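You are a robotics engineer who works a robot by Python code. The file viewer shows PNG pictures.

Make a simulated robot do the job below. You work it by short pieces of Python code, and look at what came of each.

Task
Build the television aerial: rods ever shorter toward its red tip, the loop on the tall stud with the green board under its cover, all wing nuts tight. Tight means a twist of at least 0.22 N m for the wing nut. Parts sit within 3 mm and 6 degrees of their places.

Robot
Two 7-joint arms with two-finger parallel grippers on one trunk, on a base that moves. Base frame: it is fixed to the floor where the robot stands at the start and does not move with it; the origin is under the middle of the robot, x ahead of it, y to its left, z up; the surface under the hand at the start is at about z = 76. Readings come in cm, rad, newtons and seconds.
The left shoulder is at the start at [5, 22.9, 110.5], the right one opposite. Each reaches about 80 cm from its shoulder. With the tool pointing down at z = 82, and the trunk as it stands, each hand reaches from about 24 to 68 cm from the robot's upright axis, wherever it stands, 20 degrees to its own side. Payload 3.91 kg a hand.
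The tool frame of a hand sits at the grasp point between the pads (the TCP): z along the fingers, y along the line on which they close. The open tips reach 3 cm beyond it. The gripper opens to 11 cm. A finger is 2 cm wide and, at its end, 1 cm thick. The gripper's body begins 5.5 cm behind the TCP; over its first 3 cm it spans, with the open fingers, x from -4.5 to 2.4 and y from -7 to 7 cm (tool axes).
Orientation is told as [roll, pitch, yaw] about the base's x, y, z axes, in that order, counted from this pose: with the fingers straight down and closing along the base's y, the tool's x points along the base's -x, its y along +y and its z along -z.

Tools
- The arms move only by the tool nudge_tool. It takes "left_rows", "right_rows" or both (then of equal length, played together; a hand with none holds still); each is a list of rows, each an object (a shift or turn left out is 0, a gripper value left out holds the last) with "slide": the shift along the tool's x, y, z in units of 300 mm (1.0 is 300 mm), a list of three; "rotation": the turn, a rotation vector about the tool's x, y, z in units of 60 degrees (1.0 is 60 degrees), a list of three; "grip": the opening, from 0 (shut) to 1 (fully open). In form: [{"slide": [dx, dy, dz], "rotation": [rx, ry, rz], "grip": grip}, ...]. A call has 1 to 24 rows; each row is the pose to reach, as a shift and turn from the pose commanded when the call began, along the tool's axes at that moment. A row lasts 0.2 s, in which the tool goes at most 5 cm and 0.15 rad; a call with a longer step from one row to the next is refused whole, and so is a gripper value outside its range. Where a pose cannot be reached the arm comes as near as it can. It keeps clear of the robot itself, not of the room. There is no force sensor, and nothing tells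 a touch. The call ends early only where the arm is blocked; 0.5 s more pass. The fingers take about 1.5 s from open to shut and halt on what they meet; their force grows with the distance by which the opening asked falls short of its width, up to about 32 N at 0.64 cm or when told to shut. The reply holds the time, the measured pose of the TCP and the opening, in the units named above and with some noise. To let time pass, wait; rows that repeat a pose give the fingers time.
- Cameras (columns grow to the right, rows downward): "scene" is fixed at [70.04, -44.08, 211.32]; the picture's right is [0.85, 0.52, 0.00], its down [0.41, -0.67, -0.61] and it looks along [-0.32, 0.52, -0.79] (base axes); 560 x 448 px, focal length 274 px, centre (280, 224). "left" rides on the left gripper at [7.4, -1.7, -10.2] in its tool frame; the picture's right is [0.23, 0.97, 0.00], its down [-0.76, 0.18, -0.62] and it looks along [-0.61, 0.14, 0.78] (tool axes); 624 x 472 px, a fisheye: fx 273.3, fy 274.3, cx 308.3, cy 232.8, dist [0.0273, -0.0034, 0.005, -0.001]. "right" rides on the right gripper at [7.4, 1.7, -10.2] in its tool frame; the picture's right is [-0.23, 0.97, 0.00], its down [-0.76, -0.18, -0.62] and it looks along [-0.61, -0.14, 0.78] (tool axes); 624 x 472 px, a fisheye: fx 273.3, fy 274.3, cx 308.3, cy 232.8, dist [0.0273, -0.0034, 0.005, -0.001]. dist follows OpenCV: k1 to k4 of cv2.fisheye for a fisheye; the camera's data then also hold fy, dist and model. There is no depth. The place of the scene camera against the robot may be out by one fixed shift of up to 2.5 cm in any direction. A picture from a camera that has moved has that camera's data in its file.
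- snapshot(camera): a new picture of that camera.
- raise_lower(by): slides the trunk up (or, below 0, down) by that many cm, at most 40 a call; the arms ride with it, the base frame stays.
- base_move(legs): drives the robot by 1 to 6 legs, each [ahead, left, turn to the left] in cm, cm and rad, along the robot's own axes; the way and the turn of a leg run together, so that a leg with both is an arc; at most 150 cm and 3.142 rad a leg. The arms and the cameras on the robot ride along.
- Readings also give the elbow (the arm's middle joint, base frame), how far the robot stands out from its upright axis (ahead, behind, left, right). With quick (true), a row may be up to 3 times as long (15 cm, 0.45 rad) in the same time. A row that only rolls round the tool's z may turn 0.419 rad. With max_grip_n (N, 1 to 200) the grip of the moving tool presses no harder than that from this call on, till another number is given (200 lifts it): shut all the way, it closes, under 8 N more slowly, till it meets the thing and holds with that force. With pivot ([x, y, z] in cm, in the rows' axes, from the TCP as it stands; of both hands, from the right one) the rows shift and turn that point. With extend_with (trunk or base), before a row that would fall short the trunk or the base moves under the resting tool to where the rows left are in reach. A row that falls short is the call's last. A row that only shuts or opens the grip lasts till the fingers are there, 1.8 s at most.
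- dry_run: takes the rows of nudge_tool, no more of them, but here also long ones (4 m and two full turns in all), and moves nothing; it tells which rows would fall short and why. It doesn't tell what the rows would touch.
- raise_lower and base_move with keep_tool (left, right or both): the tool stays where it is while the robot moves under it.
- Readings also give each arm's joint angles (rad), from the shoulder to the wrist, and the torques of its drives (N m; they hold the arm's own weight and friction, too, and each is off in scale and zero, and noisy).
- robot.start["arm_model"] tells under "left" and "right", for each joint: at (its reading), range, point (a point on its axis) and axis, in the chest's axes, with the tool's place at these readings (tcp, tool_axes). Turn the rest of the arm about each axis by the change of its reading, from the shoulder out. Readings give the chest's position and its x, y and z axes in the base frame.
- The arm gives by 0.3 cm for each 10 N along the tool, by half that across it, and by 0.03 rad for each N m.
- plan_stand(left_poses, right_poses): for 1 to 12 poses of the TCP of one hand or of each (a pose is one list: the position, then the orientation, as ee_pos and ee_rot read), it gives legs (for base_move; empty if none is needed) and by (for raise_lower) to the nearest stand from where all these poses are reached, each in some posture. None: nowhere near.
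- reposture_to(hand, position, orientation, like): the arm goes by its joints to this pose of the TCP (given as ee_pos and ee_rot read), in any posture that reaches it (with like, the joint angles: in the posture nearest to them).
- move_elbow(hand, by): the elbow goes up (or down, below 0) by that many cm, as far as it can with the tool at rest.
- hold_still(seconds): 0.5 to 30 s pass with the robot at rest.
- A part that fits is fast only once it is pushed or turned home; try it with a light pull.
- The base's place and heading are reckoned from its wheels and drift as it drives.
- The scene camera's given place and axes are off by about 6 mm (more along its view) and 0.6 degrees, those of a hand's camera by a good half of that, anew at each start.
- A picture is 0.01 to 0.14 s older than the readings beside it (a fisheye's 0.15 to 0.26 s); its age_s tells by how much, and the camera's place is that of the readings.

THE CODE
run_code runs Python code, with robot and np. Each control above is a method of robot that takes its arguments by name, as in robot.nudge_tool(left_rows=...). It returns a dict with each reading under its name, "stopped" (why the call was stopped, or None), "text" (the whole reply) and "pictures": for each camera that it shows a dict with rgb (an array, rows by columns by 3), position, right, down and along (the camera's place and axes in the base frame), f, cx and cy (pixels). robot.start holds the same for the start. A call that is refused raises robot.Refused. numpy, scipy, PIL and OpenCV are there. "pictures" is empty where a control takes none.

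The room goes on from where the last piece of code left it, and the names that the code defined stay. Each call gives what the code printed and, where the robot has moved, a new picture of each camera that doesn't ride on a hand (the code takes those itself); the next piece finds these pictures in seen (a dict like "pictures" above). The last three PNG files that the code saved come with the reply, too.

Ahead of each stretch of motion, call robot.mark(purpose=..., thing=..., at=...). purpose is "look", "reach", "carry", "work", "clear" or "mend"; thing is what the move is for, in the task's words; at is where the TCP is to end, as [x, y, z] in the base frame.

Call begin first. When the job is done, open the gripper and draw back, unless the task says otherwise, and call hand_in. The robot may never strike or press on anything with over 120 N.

Request:
begin()

```text
The code runs in /workdir/runs/start0.
time_s: 0.0
left_ee_pos: [31.93, 26.77, 104.64]
left_ee_rot: [-0.001, 0.0, -0.002]
left_finger_gap: 11.0
left_joint angles: [-0.23, 2.182, 0.522, 2.239, -0.96, 1.381, -2.302]
left_joint torques: [5.88, 6.52, 4.62, -3.51, 0.1, 0.0, 0.0]
left_elbow: [11.04, 47.87, 128.05]
right_ee_pos: [46.26, -1.88, 105.49]
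right_ee_rot: [0.0, 0.001, 0.0]
right_finger_gap: 11.01
right_joint angles: [1.813, 0.253, -1.45, 1.447, -1.356, 1.775, -1.911]
right_joint torques: [19.71, 1.24, 6.99, -0.69, 0.16, 0.0, -0.1]
right_elbow: [34.54, -29.16, 117.8]
trunk travel left (down, up): [-32.5, 17.8]
robot x, y, heading: [-0.02, 0.35, -0.005]
stands out: [50.7, 29.5, 55.1, 34.9]
chest position: [0.08, 0.09, 110.44]
chest axes: [[1.0, 0.0, 0.0], [0.0, 1.0, 0.0], [0.0, 0.0, 1.0]]
at 0 s; pictures: scene
```

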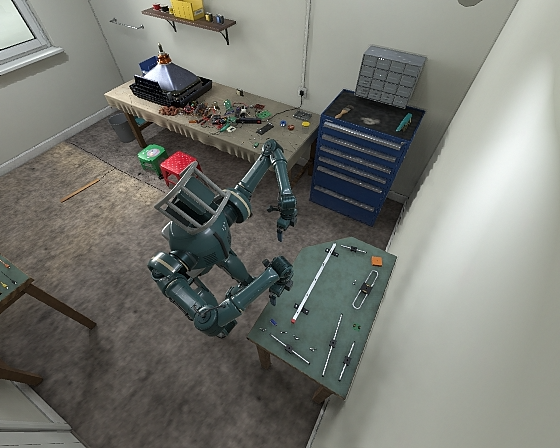

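```python
from PIL import Image
import cv2, json
print(robot.start.keys())
for k,v in robot.start.items():
    if k not in('pictures','text'): print(k, v)
s=robot.start['pictures']['scene']
print({k:v for k,v in s.items() if k!='rgb'})
im=Image.fromarray(s['rgb']).crop((235,225,415,410)).resize((1080,1110),Image.LANCZOS); im.save('scene_zoom.png')
for c in ['left','right']:
    r=robot.snapshot(camera=c)
    p=r['pictures'][c]
    print({k:v for k,v in p.items() if k!='rgb'})
    Image.fromarray(p['rgb']).resize((1248,944),Image.LANCZOS).save(c+'0.png')
    globals()[c+'0']=p
```

```text
dict_keys(['stopped', 'text', 'time_s', 'left_ee_pos', 'left_ee_rot', 'left_finger_gap', 'left_joint angles', 'left_joint torques', 'left_elbow', 'right_ee_pos', 'right_ee_rot', 'right_finger_gap', 'right_joint angles', 'right_joint torques', 'right_elbow', 'trunk travel left (down, up)', 'robot x, y, heading', 'stands out', 'chest position', 'chest axes', 'pictures', 'arm_model'])
stopped None
time_s 0.0
left_ee_pos [31.93, 26.77, 104.64]
left_ee_rot [-0.001, 0.0, -0.002]
left_finger_gap 11.0
left_joint angles [-0.23, 2.182, 0.522, 2.239, -0.96, 1.381, -2.302]
left_joint torques [5.88, 6.52, 4.62, -3.51, 0.1, 0.0, 0.0]
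left_elbow [11.04, 47.87, 128.05]
right_ee_pos [46.26, -1.88, 105.49]
right_ee_rot [0.0, 0.001, 0.0]
right_finger_gap 11.01
right_joint angles [1.813, 0.253, -1.45, 1.447, -1.356, 1.775, -1.911]
right_joint torques [19.71, 1.24, 6.99, -0.69, 0.16, 0.0, -0.1]
right_elbow [34.54, -29.16, 117.8]
trunk travel left (down, up) [-32.5, 17.8]
robot x, y, heading [-0.02, 0.35, -0.005]
stands out [50.7, 29.5, 55.1, 34.9]
chest position [0.08, 0.09, 110.44]
chest axes [[1.0, 0.0, 0.0], [0.0, 1.0, 0.0], [0.0, 0.0, 1.0]]
arm_model {'left': {'at': [-0.22986, 2.18096, 0.52273, 2.23856, -0.96028, 1.38056, -2.30191], 'range': [[-1.15192, 2.96706], [-0.40143, 2.56563], [-2.56563, 2.56563], [0.03491, 2.51327], [-2.86234, 2.86234], [-2.00713, 2.00713], [-3.00197, 3.00197]], 'point': [[5.0, 16.46, 0.0], [5.0, 22.9, 0.0], [6.21, 30.52, 5.19], [10.92, 47.73, 17.7], [18.57, 41.64, 17.02], [31.93, 26.7, 13.19], [31.93, 26.7, 7.69]], 'axis': [[0.0, -1.0, 0.0], [0.9737, 0.0, -0.2278], [-0.1305, -0.8196, -0.5579], [0.3243, 0.4965, -0.8052], [-0.6549, 0.7321, 0.1876], [0.7452, 0.6668, -0.0007], [-0.0005, 0.0016, 1.0]], 'slides': [False, False, False, False, False, False, False], 'tcp': [31.94, 26.67, -5.81], 'tool_axes': [[-1.0, 0.0012, -0.0005], [0.0012, 1.0, -0.0016], [0.0005, -0.0016, -1.0]]}, 'right': {'at': [1.81305, 0.25307, -1.45037, 1.4467, -1.35595, 1.775, -1.91148], 'range': [[-1.15192, 2.96706], [-0.40143, 2.56563], [-2.56563, 2.56563], [0.03491, 2.51327], [-2.86234, 2.86234], [-2.00713, 2.00713], [-3.00197, 3.00197]], 'point': [[5.0, -16.46, 0.0], [5.0, -22.9, 0.0], [13.74, -25.23, 2.16], [34.56, -28.74, 7.55], [39.52, -20.62, 9.92], [46.19, -1.79, 14.08], [46.19, -1.79, 8.58]], 'axis': [[0.0, -1.0, 0.0], [0.2399, 0.0, -0.9708], [0.9399, -0.2504, 0.2323], [-0.2674, -0.1162, 0.9566], [0.3273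, 0.9227, 0.2036], [-0.9425, 0.3343, 0.0], [0.0002, 0.0007, -1.0]], 'slides': [False, False, False, False, False, False, False], 'tcp': [46.2, -1.78, -4.92], 'tool_axes': [[-1.0, 0.0001, -0.0002], [0.0001, 1.0, 0.0007], [0.0002, 0.0007, -1.0]]}}
{'position': array([ 70.04, -44.08, 211.32]), 'right': array([0.8525, 0.5227, 0.    ]), 'down': array([ 0.4134, -0.6741, -0.6121]), 'along': array([-0.32  ,  0.5218, -0.7908]), 'f': 274.0, 'cx': 280.0, 'cy': 224.0, 'age_s': 0.103}
{'position': array([ 24.49,  24.93, 114.75]), 'right': array([-0.2244,  0.9745, -0.0028]), 'down': array([0.7609, 0.177 , 0.6243]), 'along': array([ 0.6088,  0.1379, -0.7812]), 'f': 273.3, 'cx': 308.3, 'cy': 232.8, 'fy': 274.3, 'dist': array([ 0.0273, -0.0034,  0.005 , -0.001 ]), 'model': 'fisheye', 'age_s': 0.187}
{'position': array([ 3.877e+01, -1.100e-01,  1.157e+02]), 'right': array([0.2271, 0.9738, 0.0011]), 'down': array([ 0.7613, -0.1782,  0.6233]), 'along': array([ 0.6073, -0.1407, -0.7819]), 'f': 273.3, 'cx': 308.3, 'cy': 232.8, 'fy': 274.3, 'dist': array([ 0.0273, -0.0034,  0.005 , -0.001 ]), 'model': 'fisheye', 'age_s': 0.185}
at 0 s; pictures: scene_zoom.png, left0.png, right0.png
```

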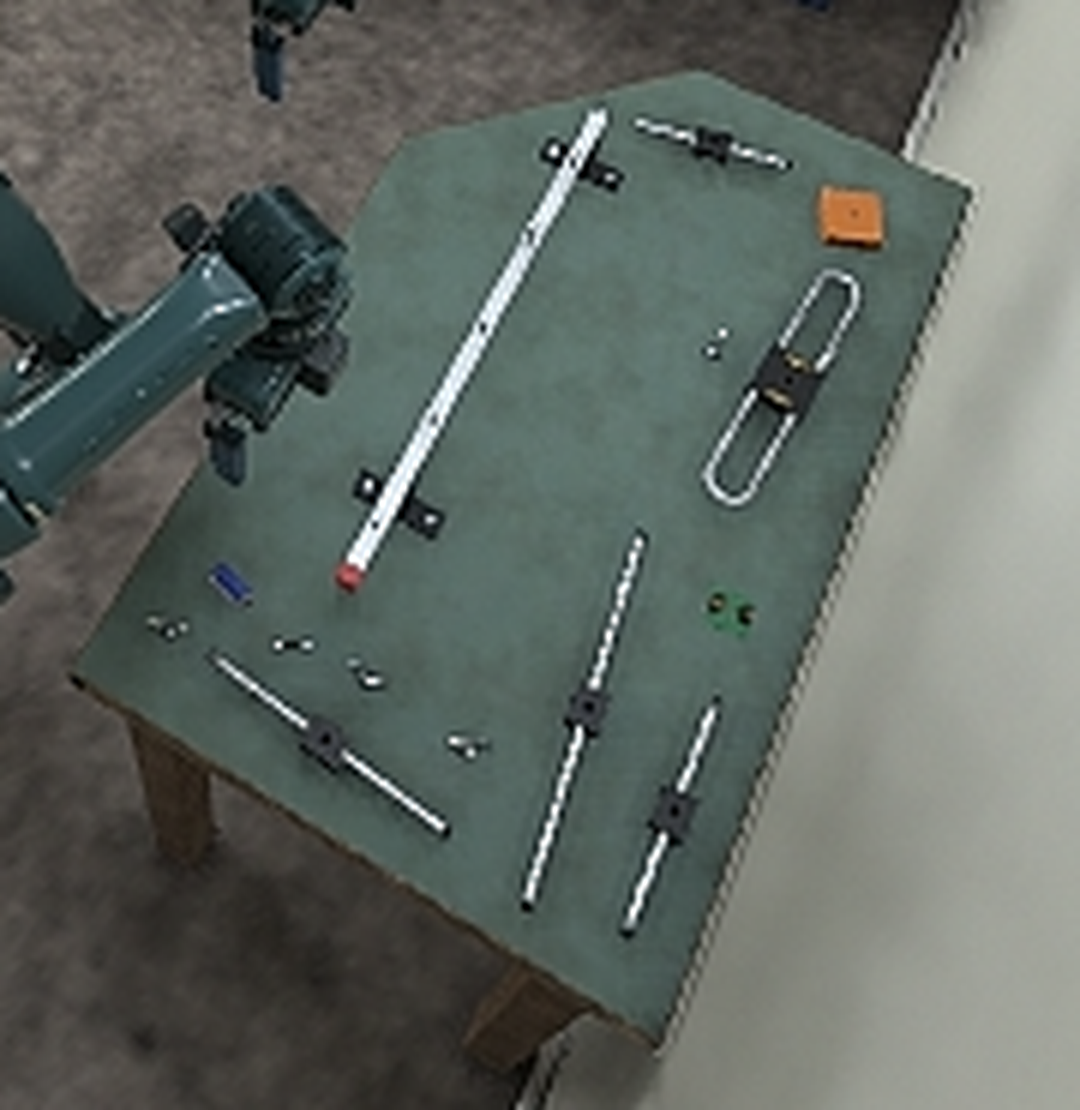

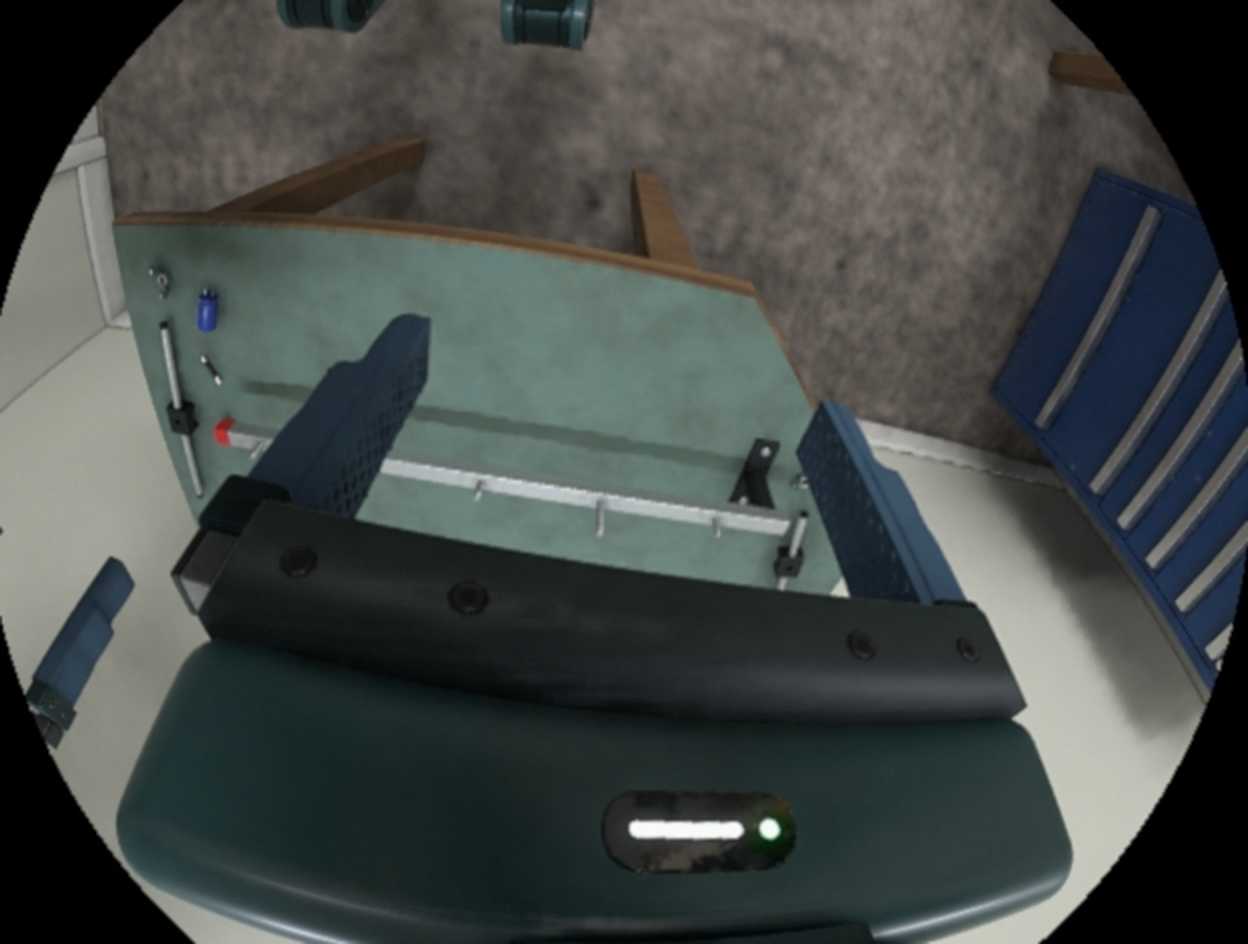

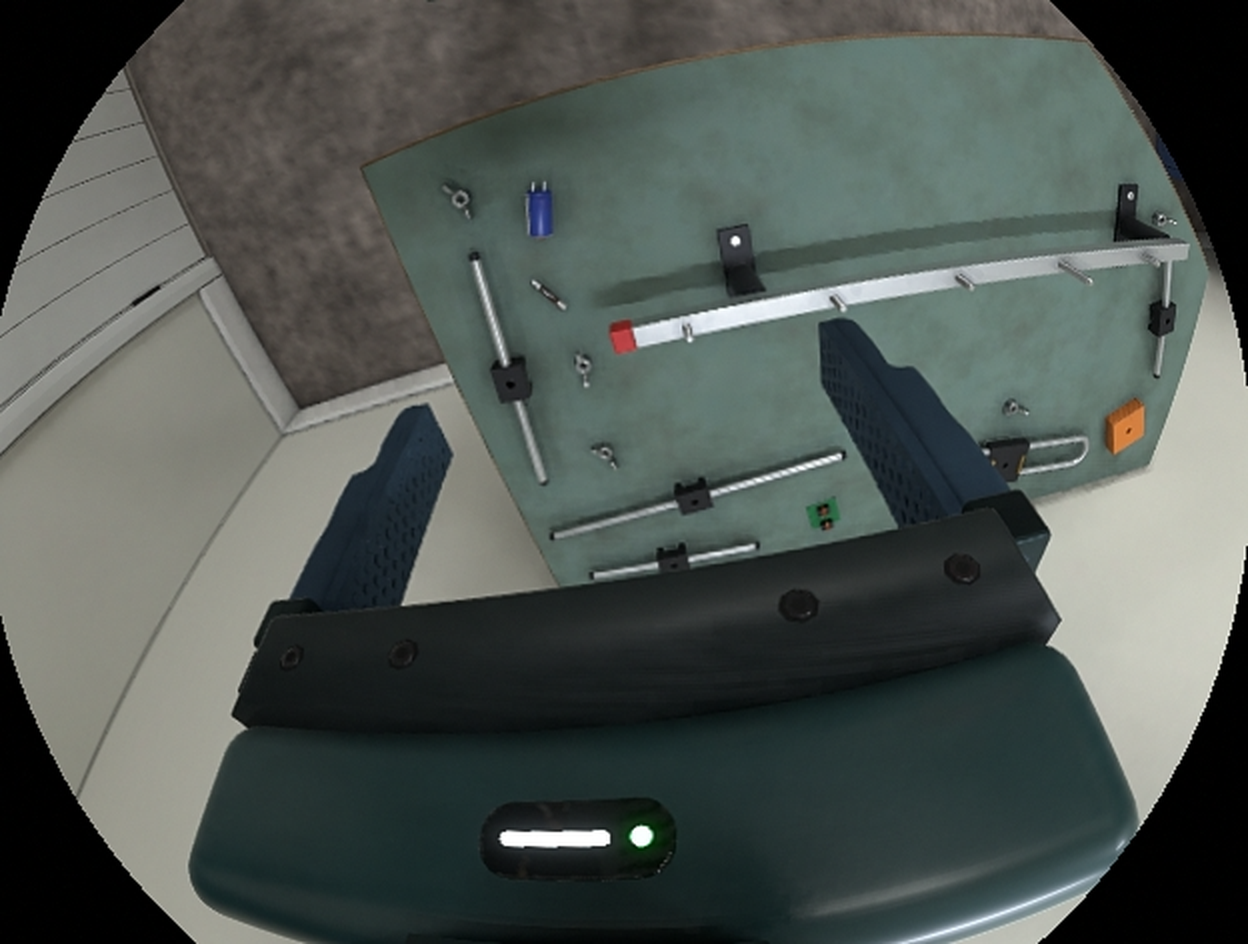

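```python
from scipy.spatial.transform import Rotation as Rot
def proj(p,P):
    P=np.asarray(P,float); d=P-p['position']
    x=d@p['right']; y=d@p['down']; z=d@p['along']
    if p.get('model')=='fisheye':
        r=np.hypot(x,y); th=np.arctan2(r,z); k=p['dist']
        td=th*(1+k[0]*th**2+k[1]*th**4+k[2]*th**6+k[3]*th**8)
        s=td/np.maximum(r,1e-9)
        return np.stack([p['f']*x*s+p['cx'],p['fy']*y*s+p['cy']],-1)
    return np.stack([p['f']*x/z+p['cx'],p['f']*y/z+p['cy']],-1)
def ray(p,u,v):
    if p.get('model')=='fisheye':
        a=(u-p['cx'])/p['f']; b=(v-p['cy'])/p['fy']; td=np.hypot(a,b); th=td;k=p['dist']
        for _ in range(20):
            f=th*(1+k[0]*th**2+k[1]*th**4+k[2]*th**6+k[3]*th**8)-td
            th-=f/(1+3*k[0]*th**2+5*k[1]*th**4+7*k[2]*th**6+9*k[3]*th**8)
        s=np.sin(th)/max(td,1e-9)
        d=a*s*p['right']+b*s*p['down']+np.cos(th)*p['along']
    else:
        d=(u-p['cx'])/p['f']*p['right']+(v-p['cy'])/p['f']*p['down']+p['along']
    return d/np.linalg.norm(d)
def onz(p,u,v,z):
    d=ray(p,u,v); return p['position']+d*(z-p['position'][2])/d[2]
def tri(obs):
    A=np.zeros((3,3));b=np.zeros(3)
    for p,u,v in obs:
        d=ray(p,u,v);M=np.eye(3)-np.outer(d,d);A+=M;b+=M@p['position']
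    X=np.linalg.solve(A,b)
    return X,[np.round(proj(p,X)-[u,v],1) for p,u,v in obs]
def ortho(p,x0,x1,y0,y1,z,s=15,grid=5,name=None):
    # top view: image right = -y, image up = +x
    W=int((y1-y0)*s);H=int((x1-x0)*s)
    ys=y1-(np.arange(W)+.5)/s; xs=x1-(np.arange(H)+.5)/s
    Y,X=np.meshgrid(ys,xs)
    uv=proj(p,np.stack([X,Y,np.full_like(X,z)],-1)).astype(np.float32)
    im=cv2.remap(p['rgb'],uv[...,0],uv[...,1],cv2.INTER_CUBIC)
    im=np.ascontiguousarray(im)
    if grid:
        ov=im.copy()
        for x in np.arange(np.ceil(x0/grid)*grid,x1,grid):
            r=int((x1-x)*s);cv2.line(ov,(0,r),(W,r),(255,255,0),1)
        for y in np.arange(np.ceil(y0/grid)*grid,y1,grid):
            c=int((y1-y)*s);cv2.line(ov,(c,0),(c,H),(255,255,0),1)
        im=cv2.addWeighted(ov,.25,im,.75,0)
        for x in np.arange(np.ceil(x0/grid)*grid,x1,grid):
            r=int((x1-x)*s);cv2.putText(im,'%g'%x,(2,r-2),0,.45,(255,255,0),1)
        for y in np.arange(np.ceil(y0/grid)*grid,y1,grid):
            c=int((y1-y)*s);cv2.putText(im,'%g'%y,(c+2,12),0,.45,(255,255,0),1)
    if name: Image.fromarray(im).save(name)
    return im
def crop(p,u0,v0,u1,v1,s=6,name=None,gamma=1.0,tick=10):
    a=p['rgb'][v0:v1,u0:u1].astype(float)/255
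    a=(a**gamma*255).astype(np.uint8)
    im=cv2.resize(a,None,fx=s,fy=s,interpolation=cv2.INTER_CUBIC)
    for u in range(-(-u0//tick)*tick,u1,tick):
        c=int((u-u0+.5)*s);cv2.line(im,(c,0),(c,6),(255,255,0),1);cv2.putText(im,str(u),(c-12,18),0,.38,(255,255,0),1)
    for v in range(-(-v0//tick)*tick,v1,tick):
        r=int((v-v0+.5)*s);cv2.line(im,(0,r),(6,r),(255,255,0),1);cv2.putText(im,str(v),(8,r+4),0,.38,(255,255,0),1)
    if name: Image.fromarray(im).save(name)
    return im
scene0=robot.start['pictures']['scene']
ortho(scene0,25,90,-35,60,76,s=13,name='o_s.png')
ortho(right0,25,90,-35,60,76,s=13,name='o_r.png')
ortho(left0,25,90,-35,60,76,s=13,name='o_l.png')
```

```text
at 0 s; pictures: o_s.png, o_r.png, o_l.png
```

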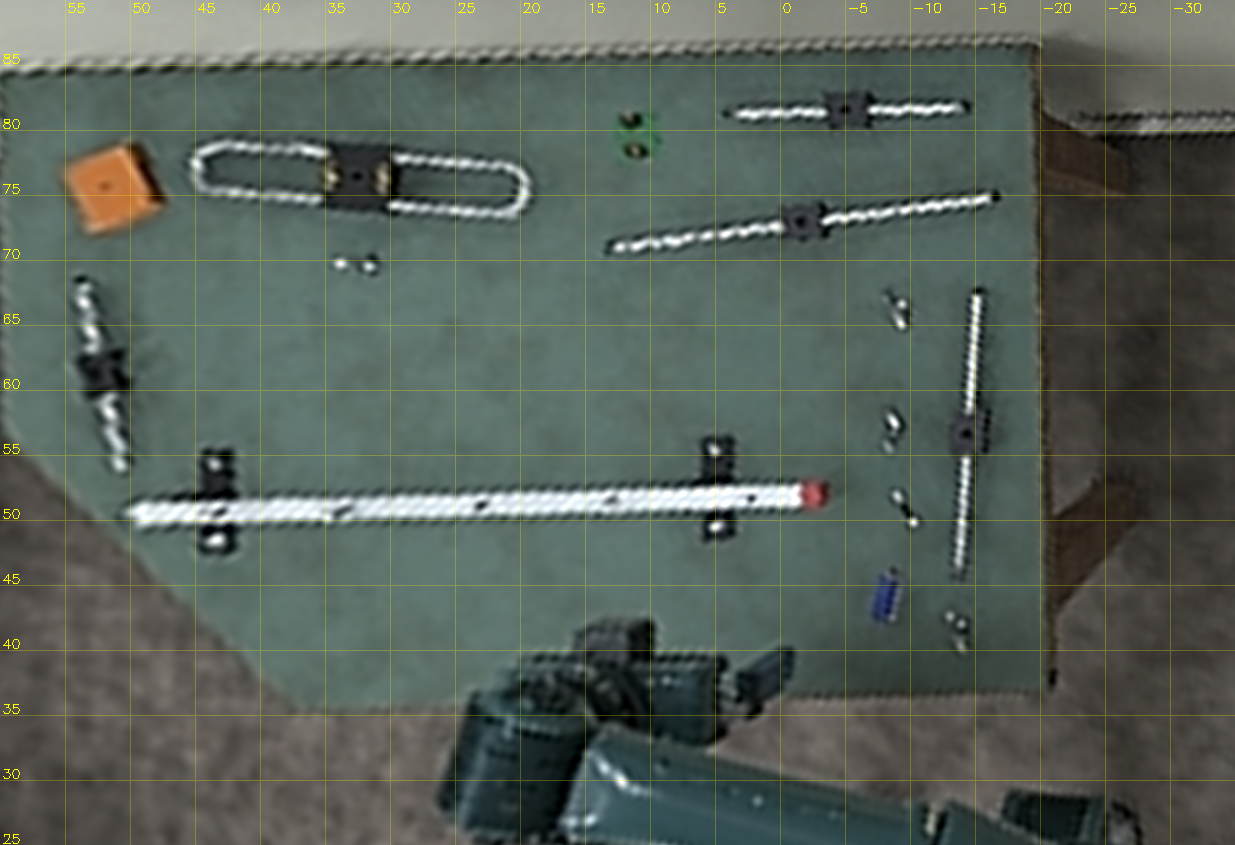

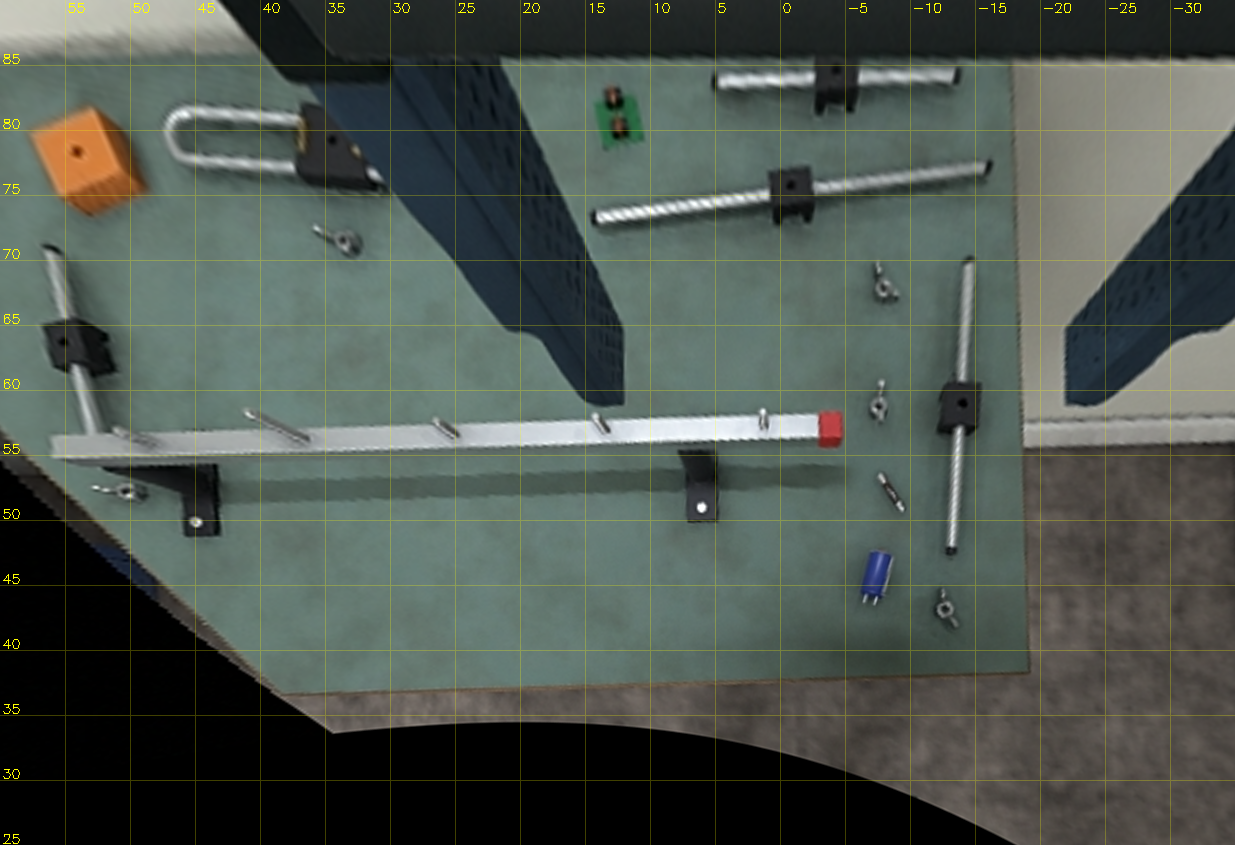

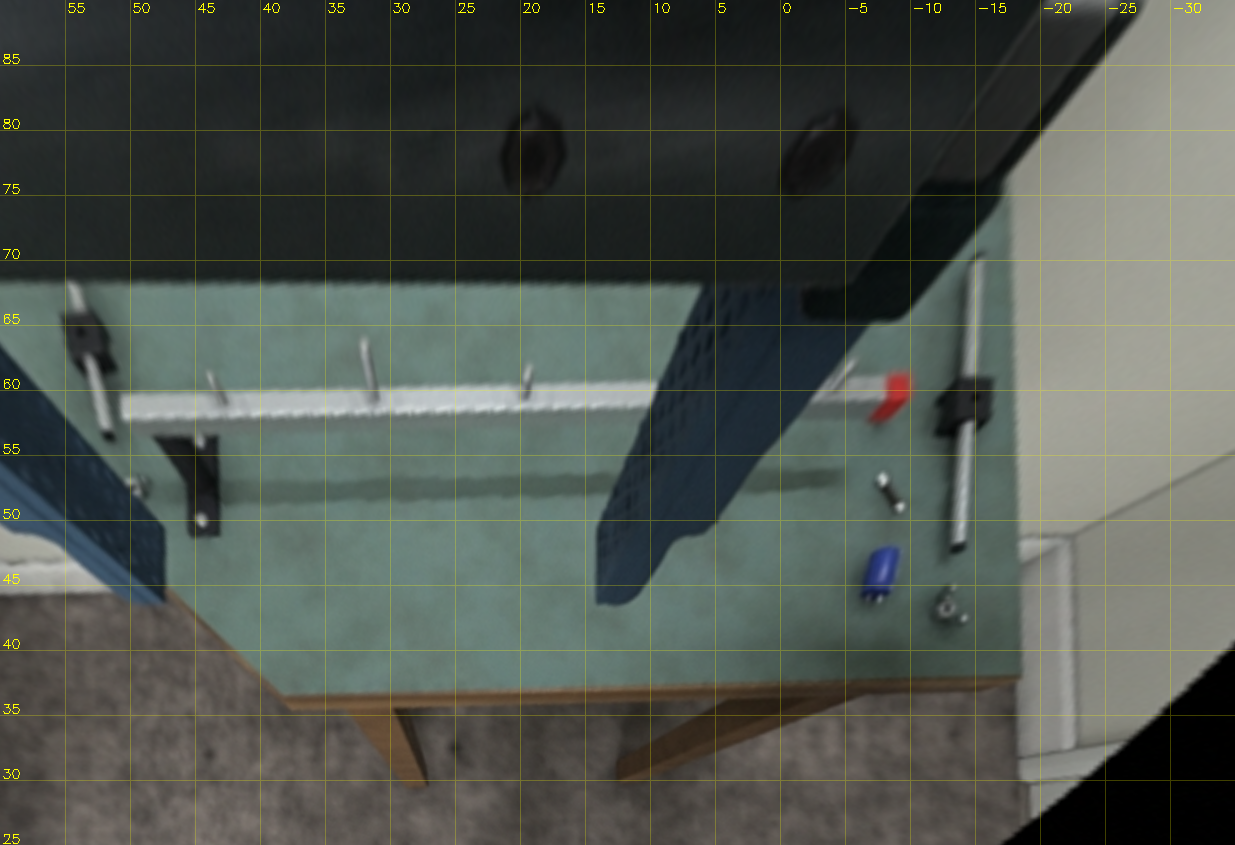

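```python
def snap(c,n=4):
    acc=None
    for i in range(n):
        r=robot.snapshot(camera=c);p=r['pictures'][c]
        if acc is None: acc={k:(np.array(v,float) if k in('rgb','position','right','down','along') else v) for k,v in p.items()}
        else:
            for k in('rgb','position','right','down','along'): acc[k]=acc[k]+p[k]
    for k in('rgb','position','right','down','along'): acc[k]=acc[k]/n
    acc['rgb']=np.clip(acc['rgb']+.5,0,255).astype(np.uint8)
    acc['reading']={k:v for k,v in r.items() if k not in('pictures','text')}
    return acc
R0=snap('right',6);L0=snap('left',6);S0=snap('scene',6)
print(R0['reading'])
crop(R0,200,70,440,310,s=5,name='a.png',gamma=.7)
crop(R0,400,70,620,290,s=5,name='b.png',gamma=.7)
crop(L0,220,190,440,310,s=6,name='c.png',gamma=.7)
```

```text
{'stopped': None, 'taken': ''}
at 0 s; pictures: a.png, b.png, c.png
```

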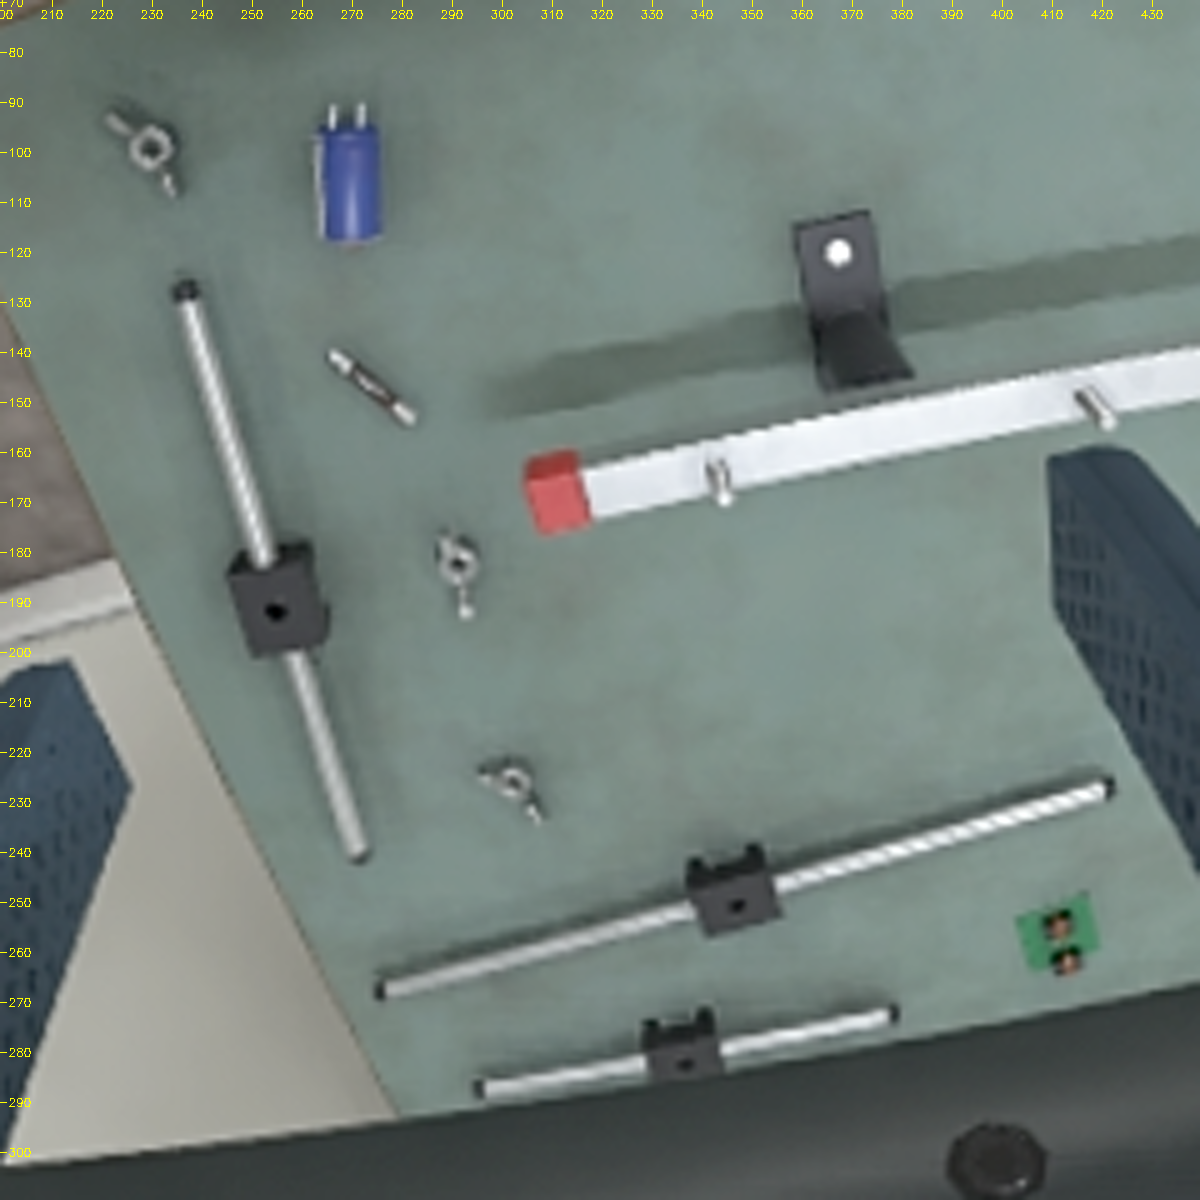

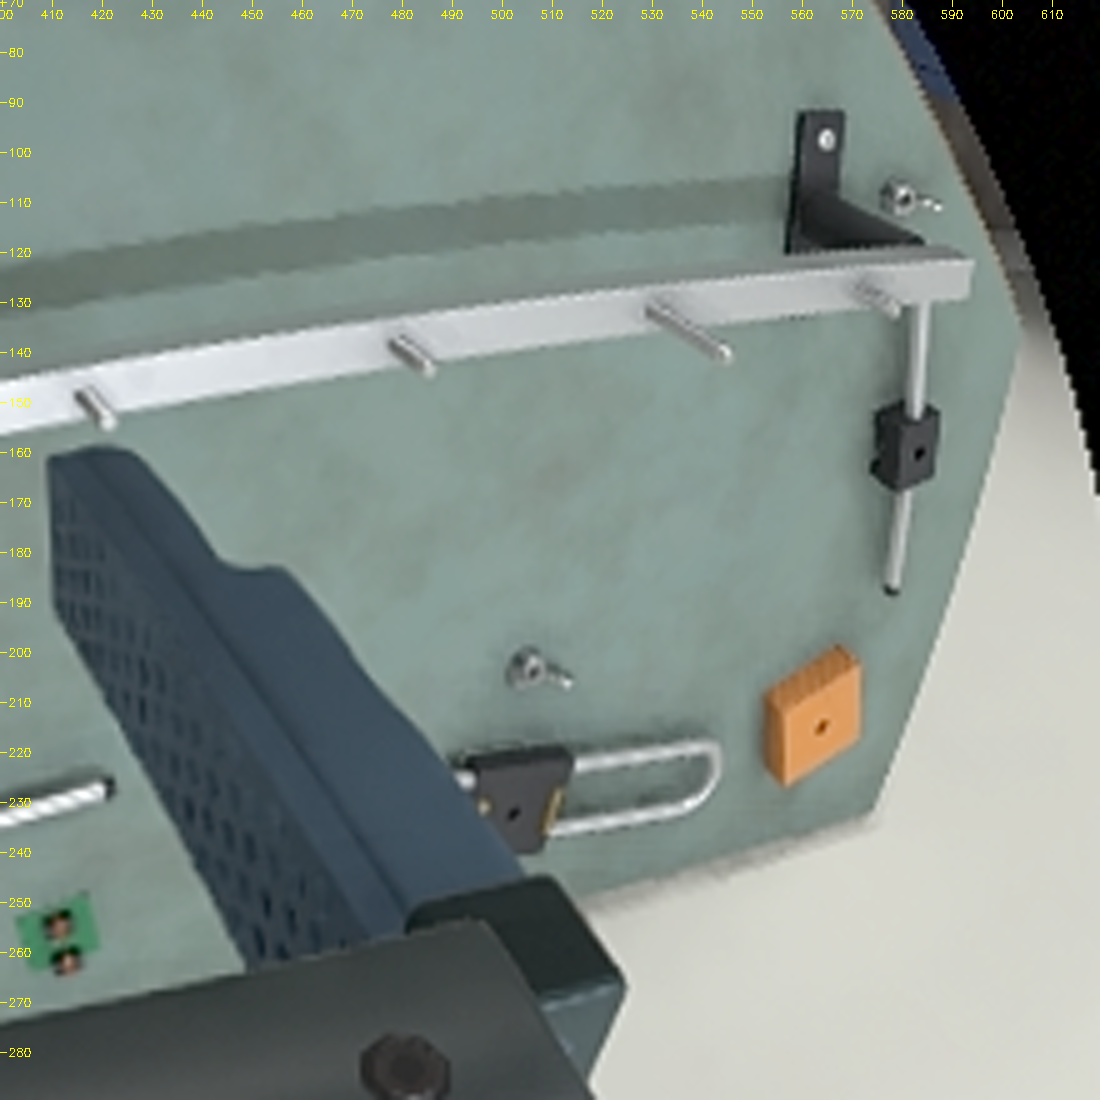

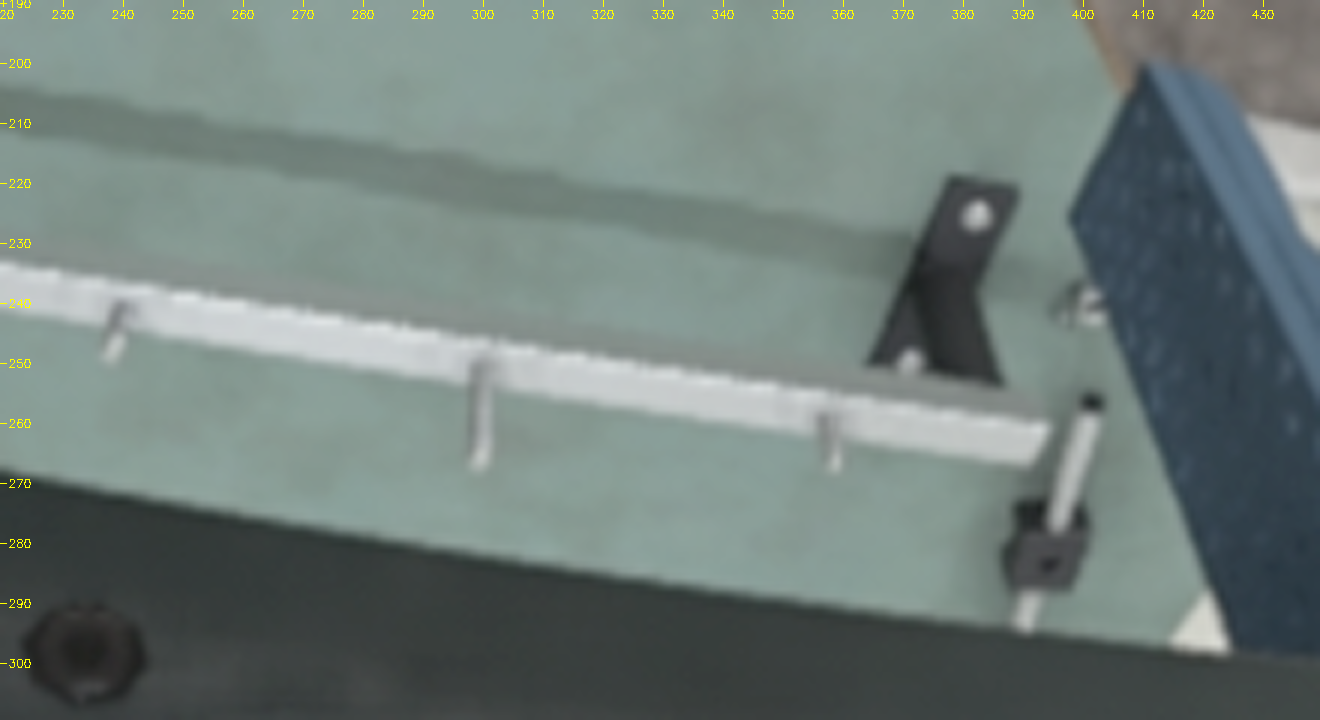

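```python
np.set_printoptions(precision=2,suppress=True,linewidth=160)
for n,a,b in [('s3b',(479,138),(240,240.5)),('s3t',(485.3,143),(238.3,248.3)),('s4b',(530.5,131.3),(300,250)),('s4t',(544.8,140.2),(299.5,266.3)),('s5b',(572,127),(357.5,259)),('s5t',(578.5,131.5),(358.6,267)),
   ('screw',(565,97.3),(382.3,225.2)),('short hole',(583.3,160.3),(394.5,283.3)),('nut',(580.3,109.5),(401,240))]:
    print(n,tri([(R0,*a),(L0,*b)]))
crop(L0,50,110,170,260,s=7,name='a.png',gamma=.7)
crop(S0,330,235,400,320,s=12,name='b.png',gamma=.7)
crop(S0,240,300,370,400,s=9,name='c.png',gamma=.7)
```

```text
s3b (array([53.3 , 20.56, 82.93]), [array([-0.4, -0.5]), array([0.1, 0.6])])
s3t (array([53.41, 20.62, 84.58]), [array([-0.3, -0.4]), array([0.1, 0.4])])
s4b (array([53.  , 30.09, 82.99]), [array([-0.4, -0.5]), array([0.1, 0.6])])
s4t (array([53.07, 30.1 , 86.4 ]), [array([-0.1, -0.1]), array([0. , 0.2])])
s5b (array([52.64, 39.54, 83.21]), [array([-0.3, -0.4]), array([0.1, 0.5])])
s5t (array([52.81, 39.55, 84.8 ]), [array([-0.2, -0.2]), array([0. , 0.2])])
screw (array([49.6 , 44.19, 76.61]), [array([-0.2, -0.2]), array([0.1, 0.3])])
short hole (array([62.49, 52.4 , 77.86]), [array([-0.2, -0.2]), array([0.1, 0.2])])
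nut (array([51.84, 49.03, 76.87]), [array([-0.3, -0.3]), array([0.1, 0.4])])
at 0 s; pictures: a.png, b.png, c.png
```

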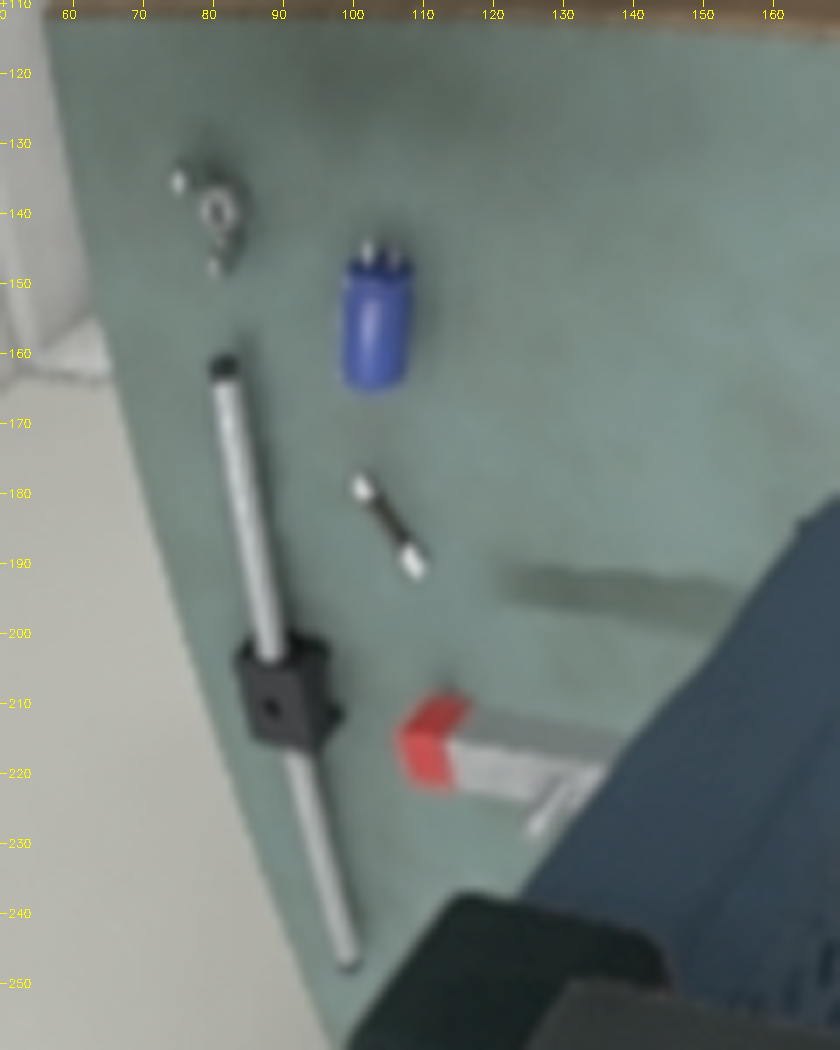

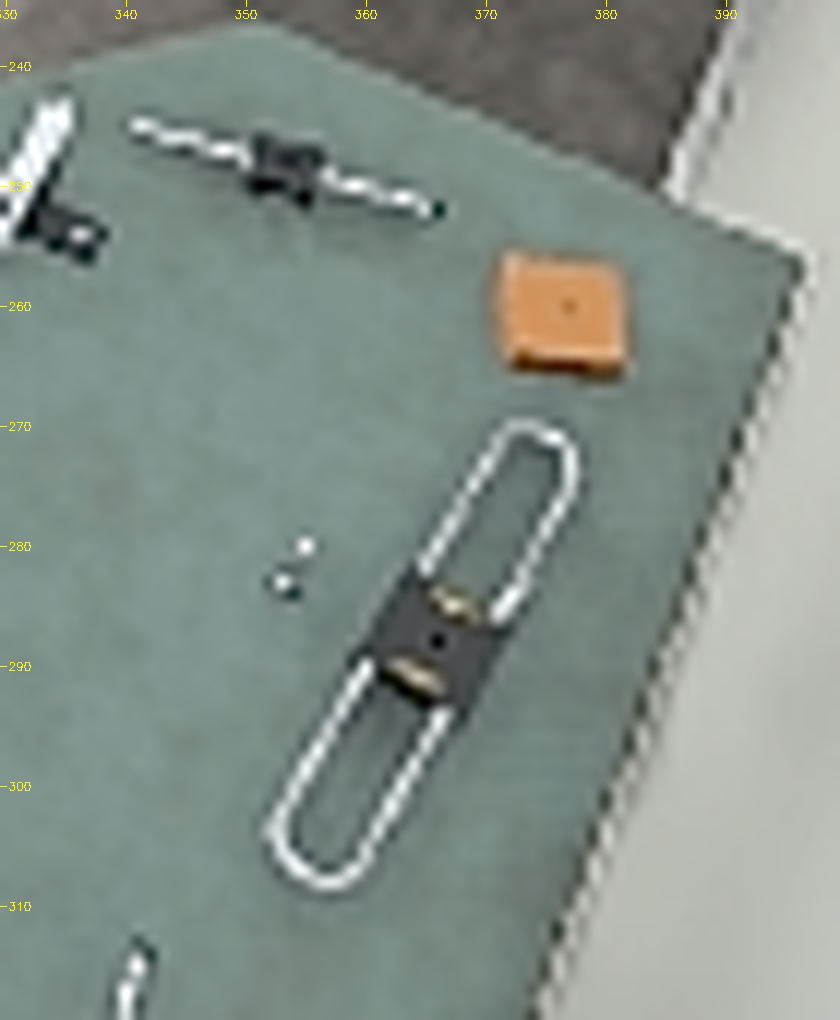

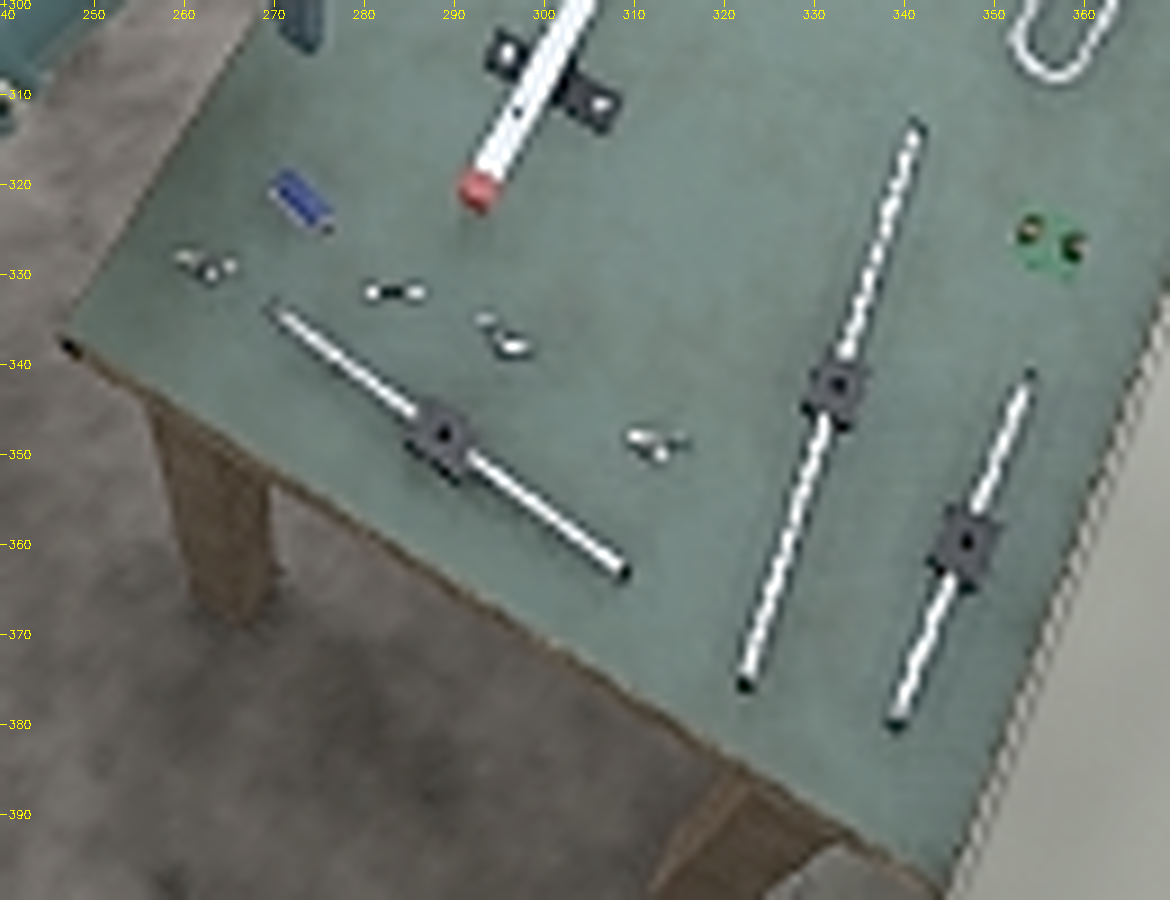

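```python
crop(S0,130,130,330,400,s=4,name='a.png',gamma=.6,tick=20)
ortho(L0,-10,60,-40,70,0,s=10,name='b.png')
for n,u,v in [('wheelA',165,12),('wheelB',273,23),('leg1 foot',211,75),('leg2 foot',322,87)]:
    print(n,onz(L0,u,v,0),onz(L0,u,v,7))
for n,u,v,z in [('A',347,250.5,77.8),('B',254.7,191.7,77.8),('C',336.7,282.3,77.8),('D',583.3,160.3,77.8),('loop',502.5,232.2,77.8),('cover',564,215,78),('board',411.5,257.5,76.2),
   ('N1',229.7,99.2,76.8),('N2',291.2,182.2,76.8),('N3',302.3,226,76.8),('N4',506.3,203.5,76.8),('N5',580.3,109.5,76.8),('s1',344.5,169.5,84.6),('s2',421.5,154,84.6)]:
    print(n,onz(R0,u,v,z))
for n,a,b in [('A',(276,267.5),(421.5,227)),('B',(236.5,127),(271.5,241.5)),('C',(295.3,287.3),(378.5,272.3))]:
    a=onz(R0,*a,77.3);b=onz(R0,*b,77.3);print(n,a,b,np.linalg.norm(a-b),np.degrees(np.arctan2(*(b-a)[1::-1])))
print(tri([(R0,254.7,191.7),(L0,88.3,210.7)]),tri([(R0,229.7,99.2),(L0,80.7,139.7)]),tri([(R0,344.5,169.5),(L0,126,228)]))
```

```text
wheelA [ 17.3  -35.78   0.  ] [ 17.74 -32.07   7.  ]
wheelB [18.3   9.47  0.  ] [18.68 10.41  7.  ]
leg1 foot [ 42.76 -12.01   0.  ] [41.65 -9.75  7.  ]
leg2 foot [39.79 33.77  0.  ] [38.85 33.23  7.  ]
A [74.01 -0.79 77.8 ]
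B [ 58.02 -13.42  77.8 ]
C [82.5  -4.12 77.8 ]
D [62.59 52.57 77.8 ]
loop [77.37 32.93 77.8 ]
cover [76.35 51.37 78.  ]
board [80.81 12.36 76.2 ]
N1 [ 43.04 -12.46  76.8 ]
N2 [58.29 -7.43 76.8 ]
N3 [67.23 -7.8  76.8 ]
N4 [70.73 32.91 76.8 ]
N5 [51.93 49.21 76.8 ]
s1 [54.12  1.   84.6 ]
s2 [53.81 11.13 84.6 ]
A [ 75.8  -15.39  77.3 ] [72.07 13.86 77.3 ] 29.48864345109579 97.27525625394503
B [ 47.2  -12.71  77.3 ] [ 69.04 -14.13  77.3 ] 21.88310891923196 -3.7144464365249084
C [ 82.61 -13.18  77.3 ] [82.21  4.9  77.3 ] 18.085287340401884 91.28243222601287
(array([ 58.14, -13.55,  77.49]), [array([-0.2, -0.2]), array([0.1, 0.2])]) (array([ 43.1 , -12.67,  76.16]), [array([-0., -0.]), array([0., 0.])]) (array([54.22,  0.97, 84.19]), [array([-0.5, -0.6]), array([0.2, 0.6])])
at 0 s; pictures: a.png, b.png
```

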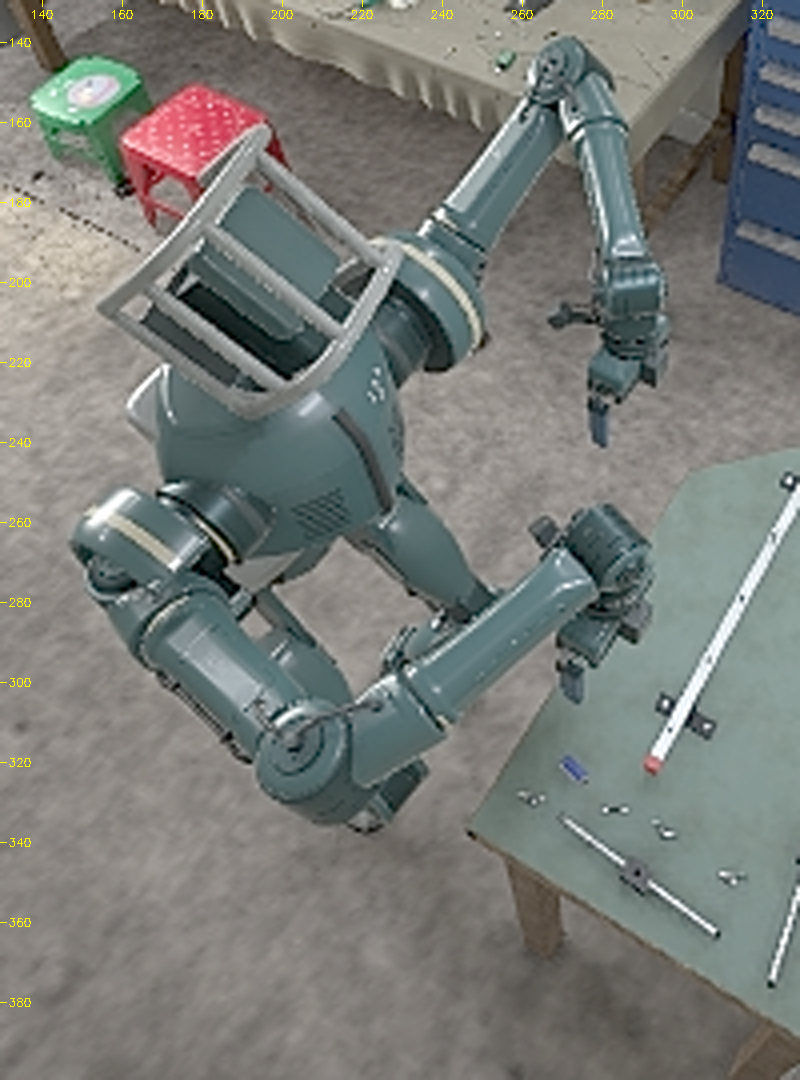

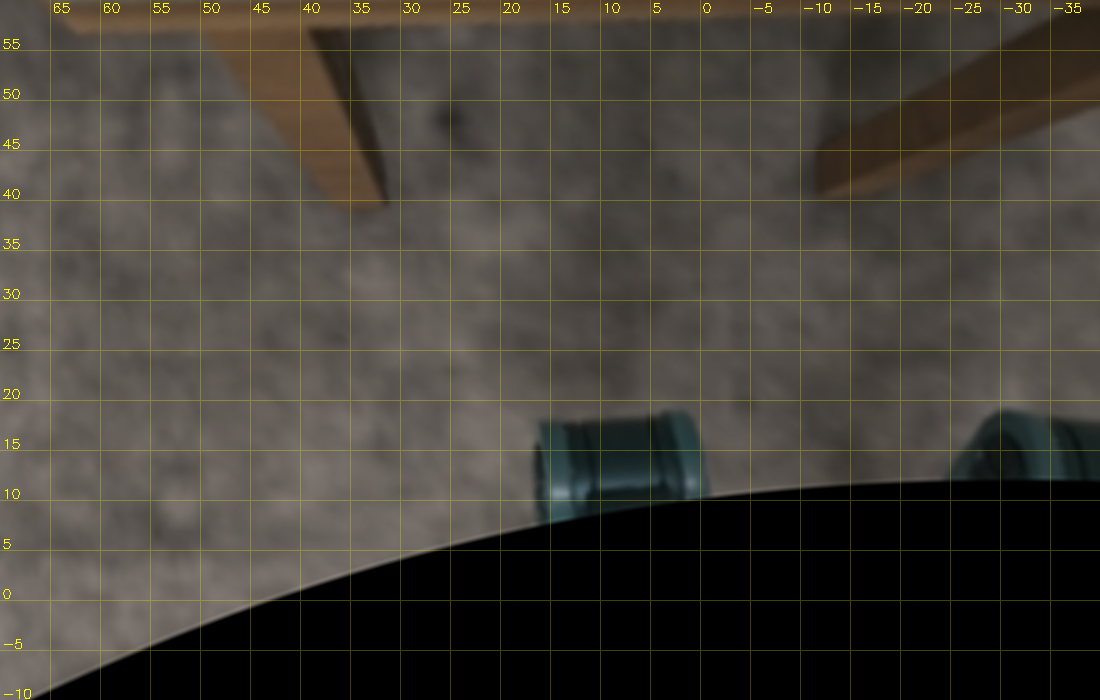

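```python
def ony(p,u,v,y):
    d=ray(p,u,v); return p['position']+d*(y-p['position'][1])/d[1]
crop(S0,180,210,280,340,s=9,name='a.png',gamma=.5,tick=10)
for u,v in [(231,248),(238,256),(243,268),(250,278),(254,281)]:
    print((u,v),[ony(S0,u,v,y) for y in (10,14,18)])
for u,v in [(226,245),(228,255),(220,260),(210,265)]:
    print((u,v),[ony(S0,u,v,y) for y in (-4,0,4)])
print(robot.plan_stand(right_poses=[[82.5,-4.1,80,0,0,1.57],[74,-.8,80,0,0,1.57],[43,-12.5,79.3,0,0,0],[53,39.5,87,0,0,0],[54,1,87,0,0,0],[80.8,12.4,79.2,0,0,1.57]],
  left_poses=[[77.4,33,80,0,0,-1.57],[76.4,51.4,80,0,0,0],[54,1,87,0,0,0],[52,49,79.3,0,0,0]])['text'])
```

```text
(231, 248) [array([ 6.15, 10.  , 87.66]), array([ 1.43, 14.  , 78.51]), array([-3.3 , 18.  , 69.36])]
(238, 256) [array([10.08, 10.  , 82.84]), array([ 5.65, 14.  , 73.34]), array([ 1.21, 18.  , 63.83])]
(243, 268) [array([11.9 , 10.  , 71.13]), array([ 7.6 , 14.  , 60.76]), array([ 3.3 , 18.  , 50.39])]
(250, 278) [array([15.94, 10.  , 62.73]), array([11.93, 14.  , 51.74]), array([ 7.93, 18.  , 40.75])]
(254, 281) [array([18.74, 10.  , 61.75]), array([14.95, 14.  , 50.69]), array([11.15, 18.  , 39.62])]
(226, 245) [array([ 20.22,  -4.  , 119.86]), array([ 15.25,   0.  , 110.74]), array([ 10.28,   4.  , 101.61])]
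(228, 255) [array([ 19.7 ,  -4.  , 111.79]), array([ 14.67,   0.  , 101.86]), array([ 9.65,  4.  , 91.92])]
(220, 260) [array([ 13.16,  -4.  , 101.78]), array([ 7.49,  0.  , 90.85]), array([ 1.81,  4.  , 79.91])]
(210, 265) [array([ 3.67, -4.  , 88.26]), array([-2.96,  0.  , 75.98]), array([-9.58,  4.  , 63.7 ])]
legs: None
by: None
at 0 s; pictures: scene, a.png
```

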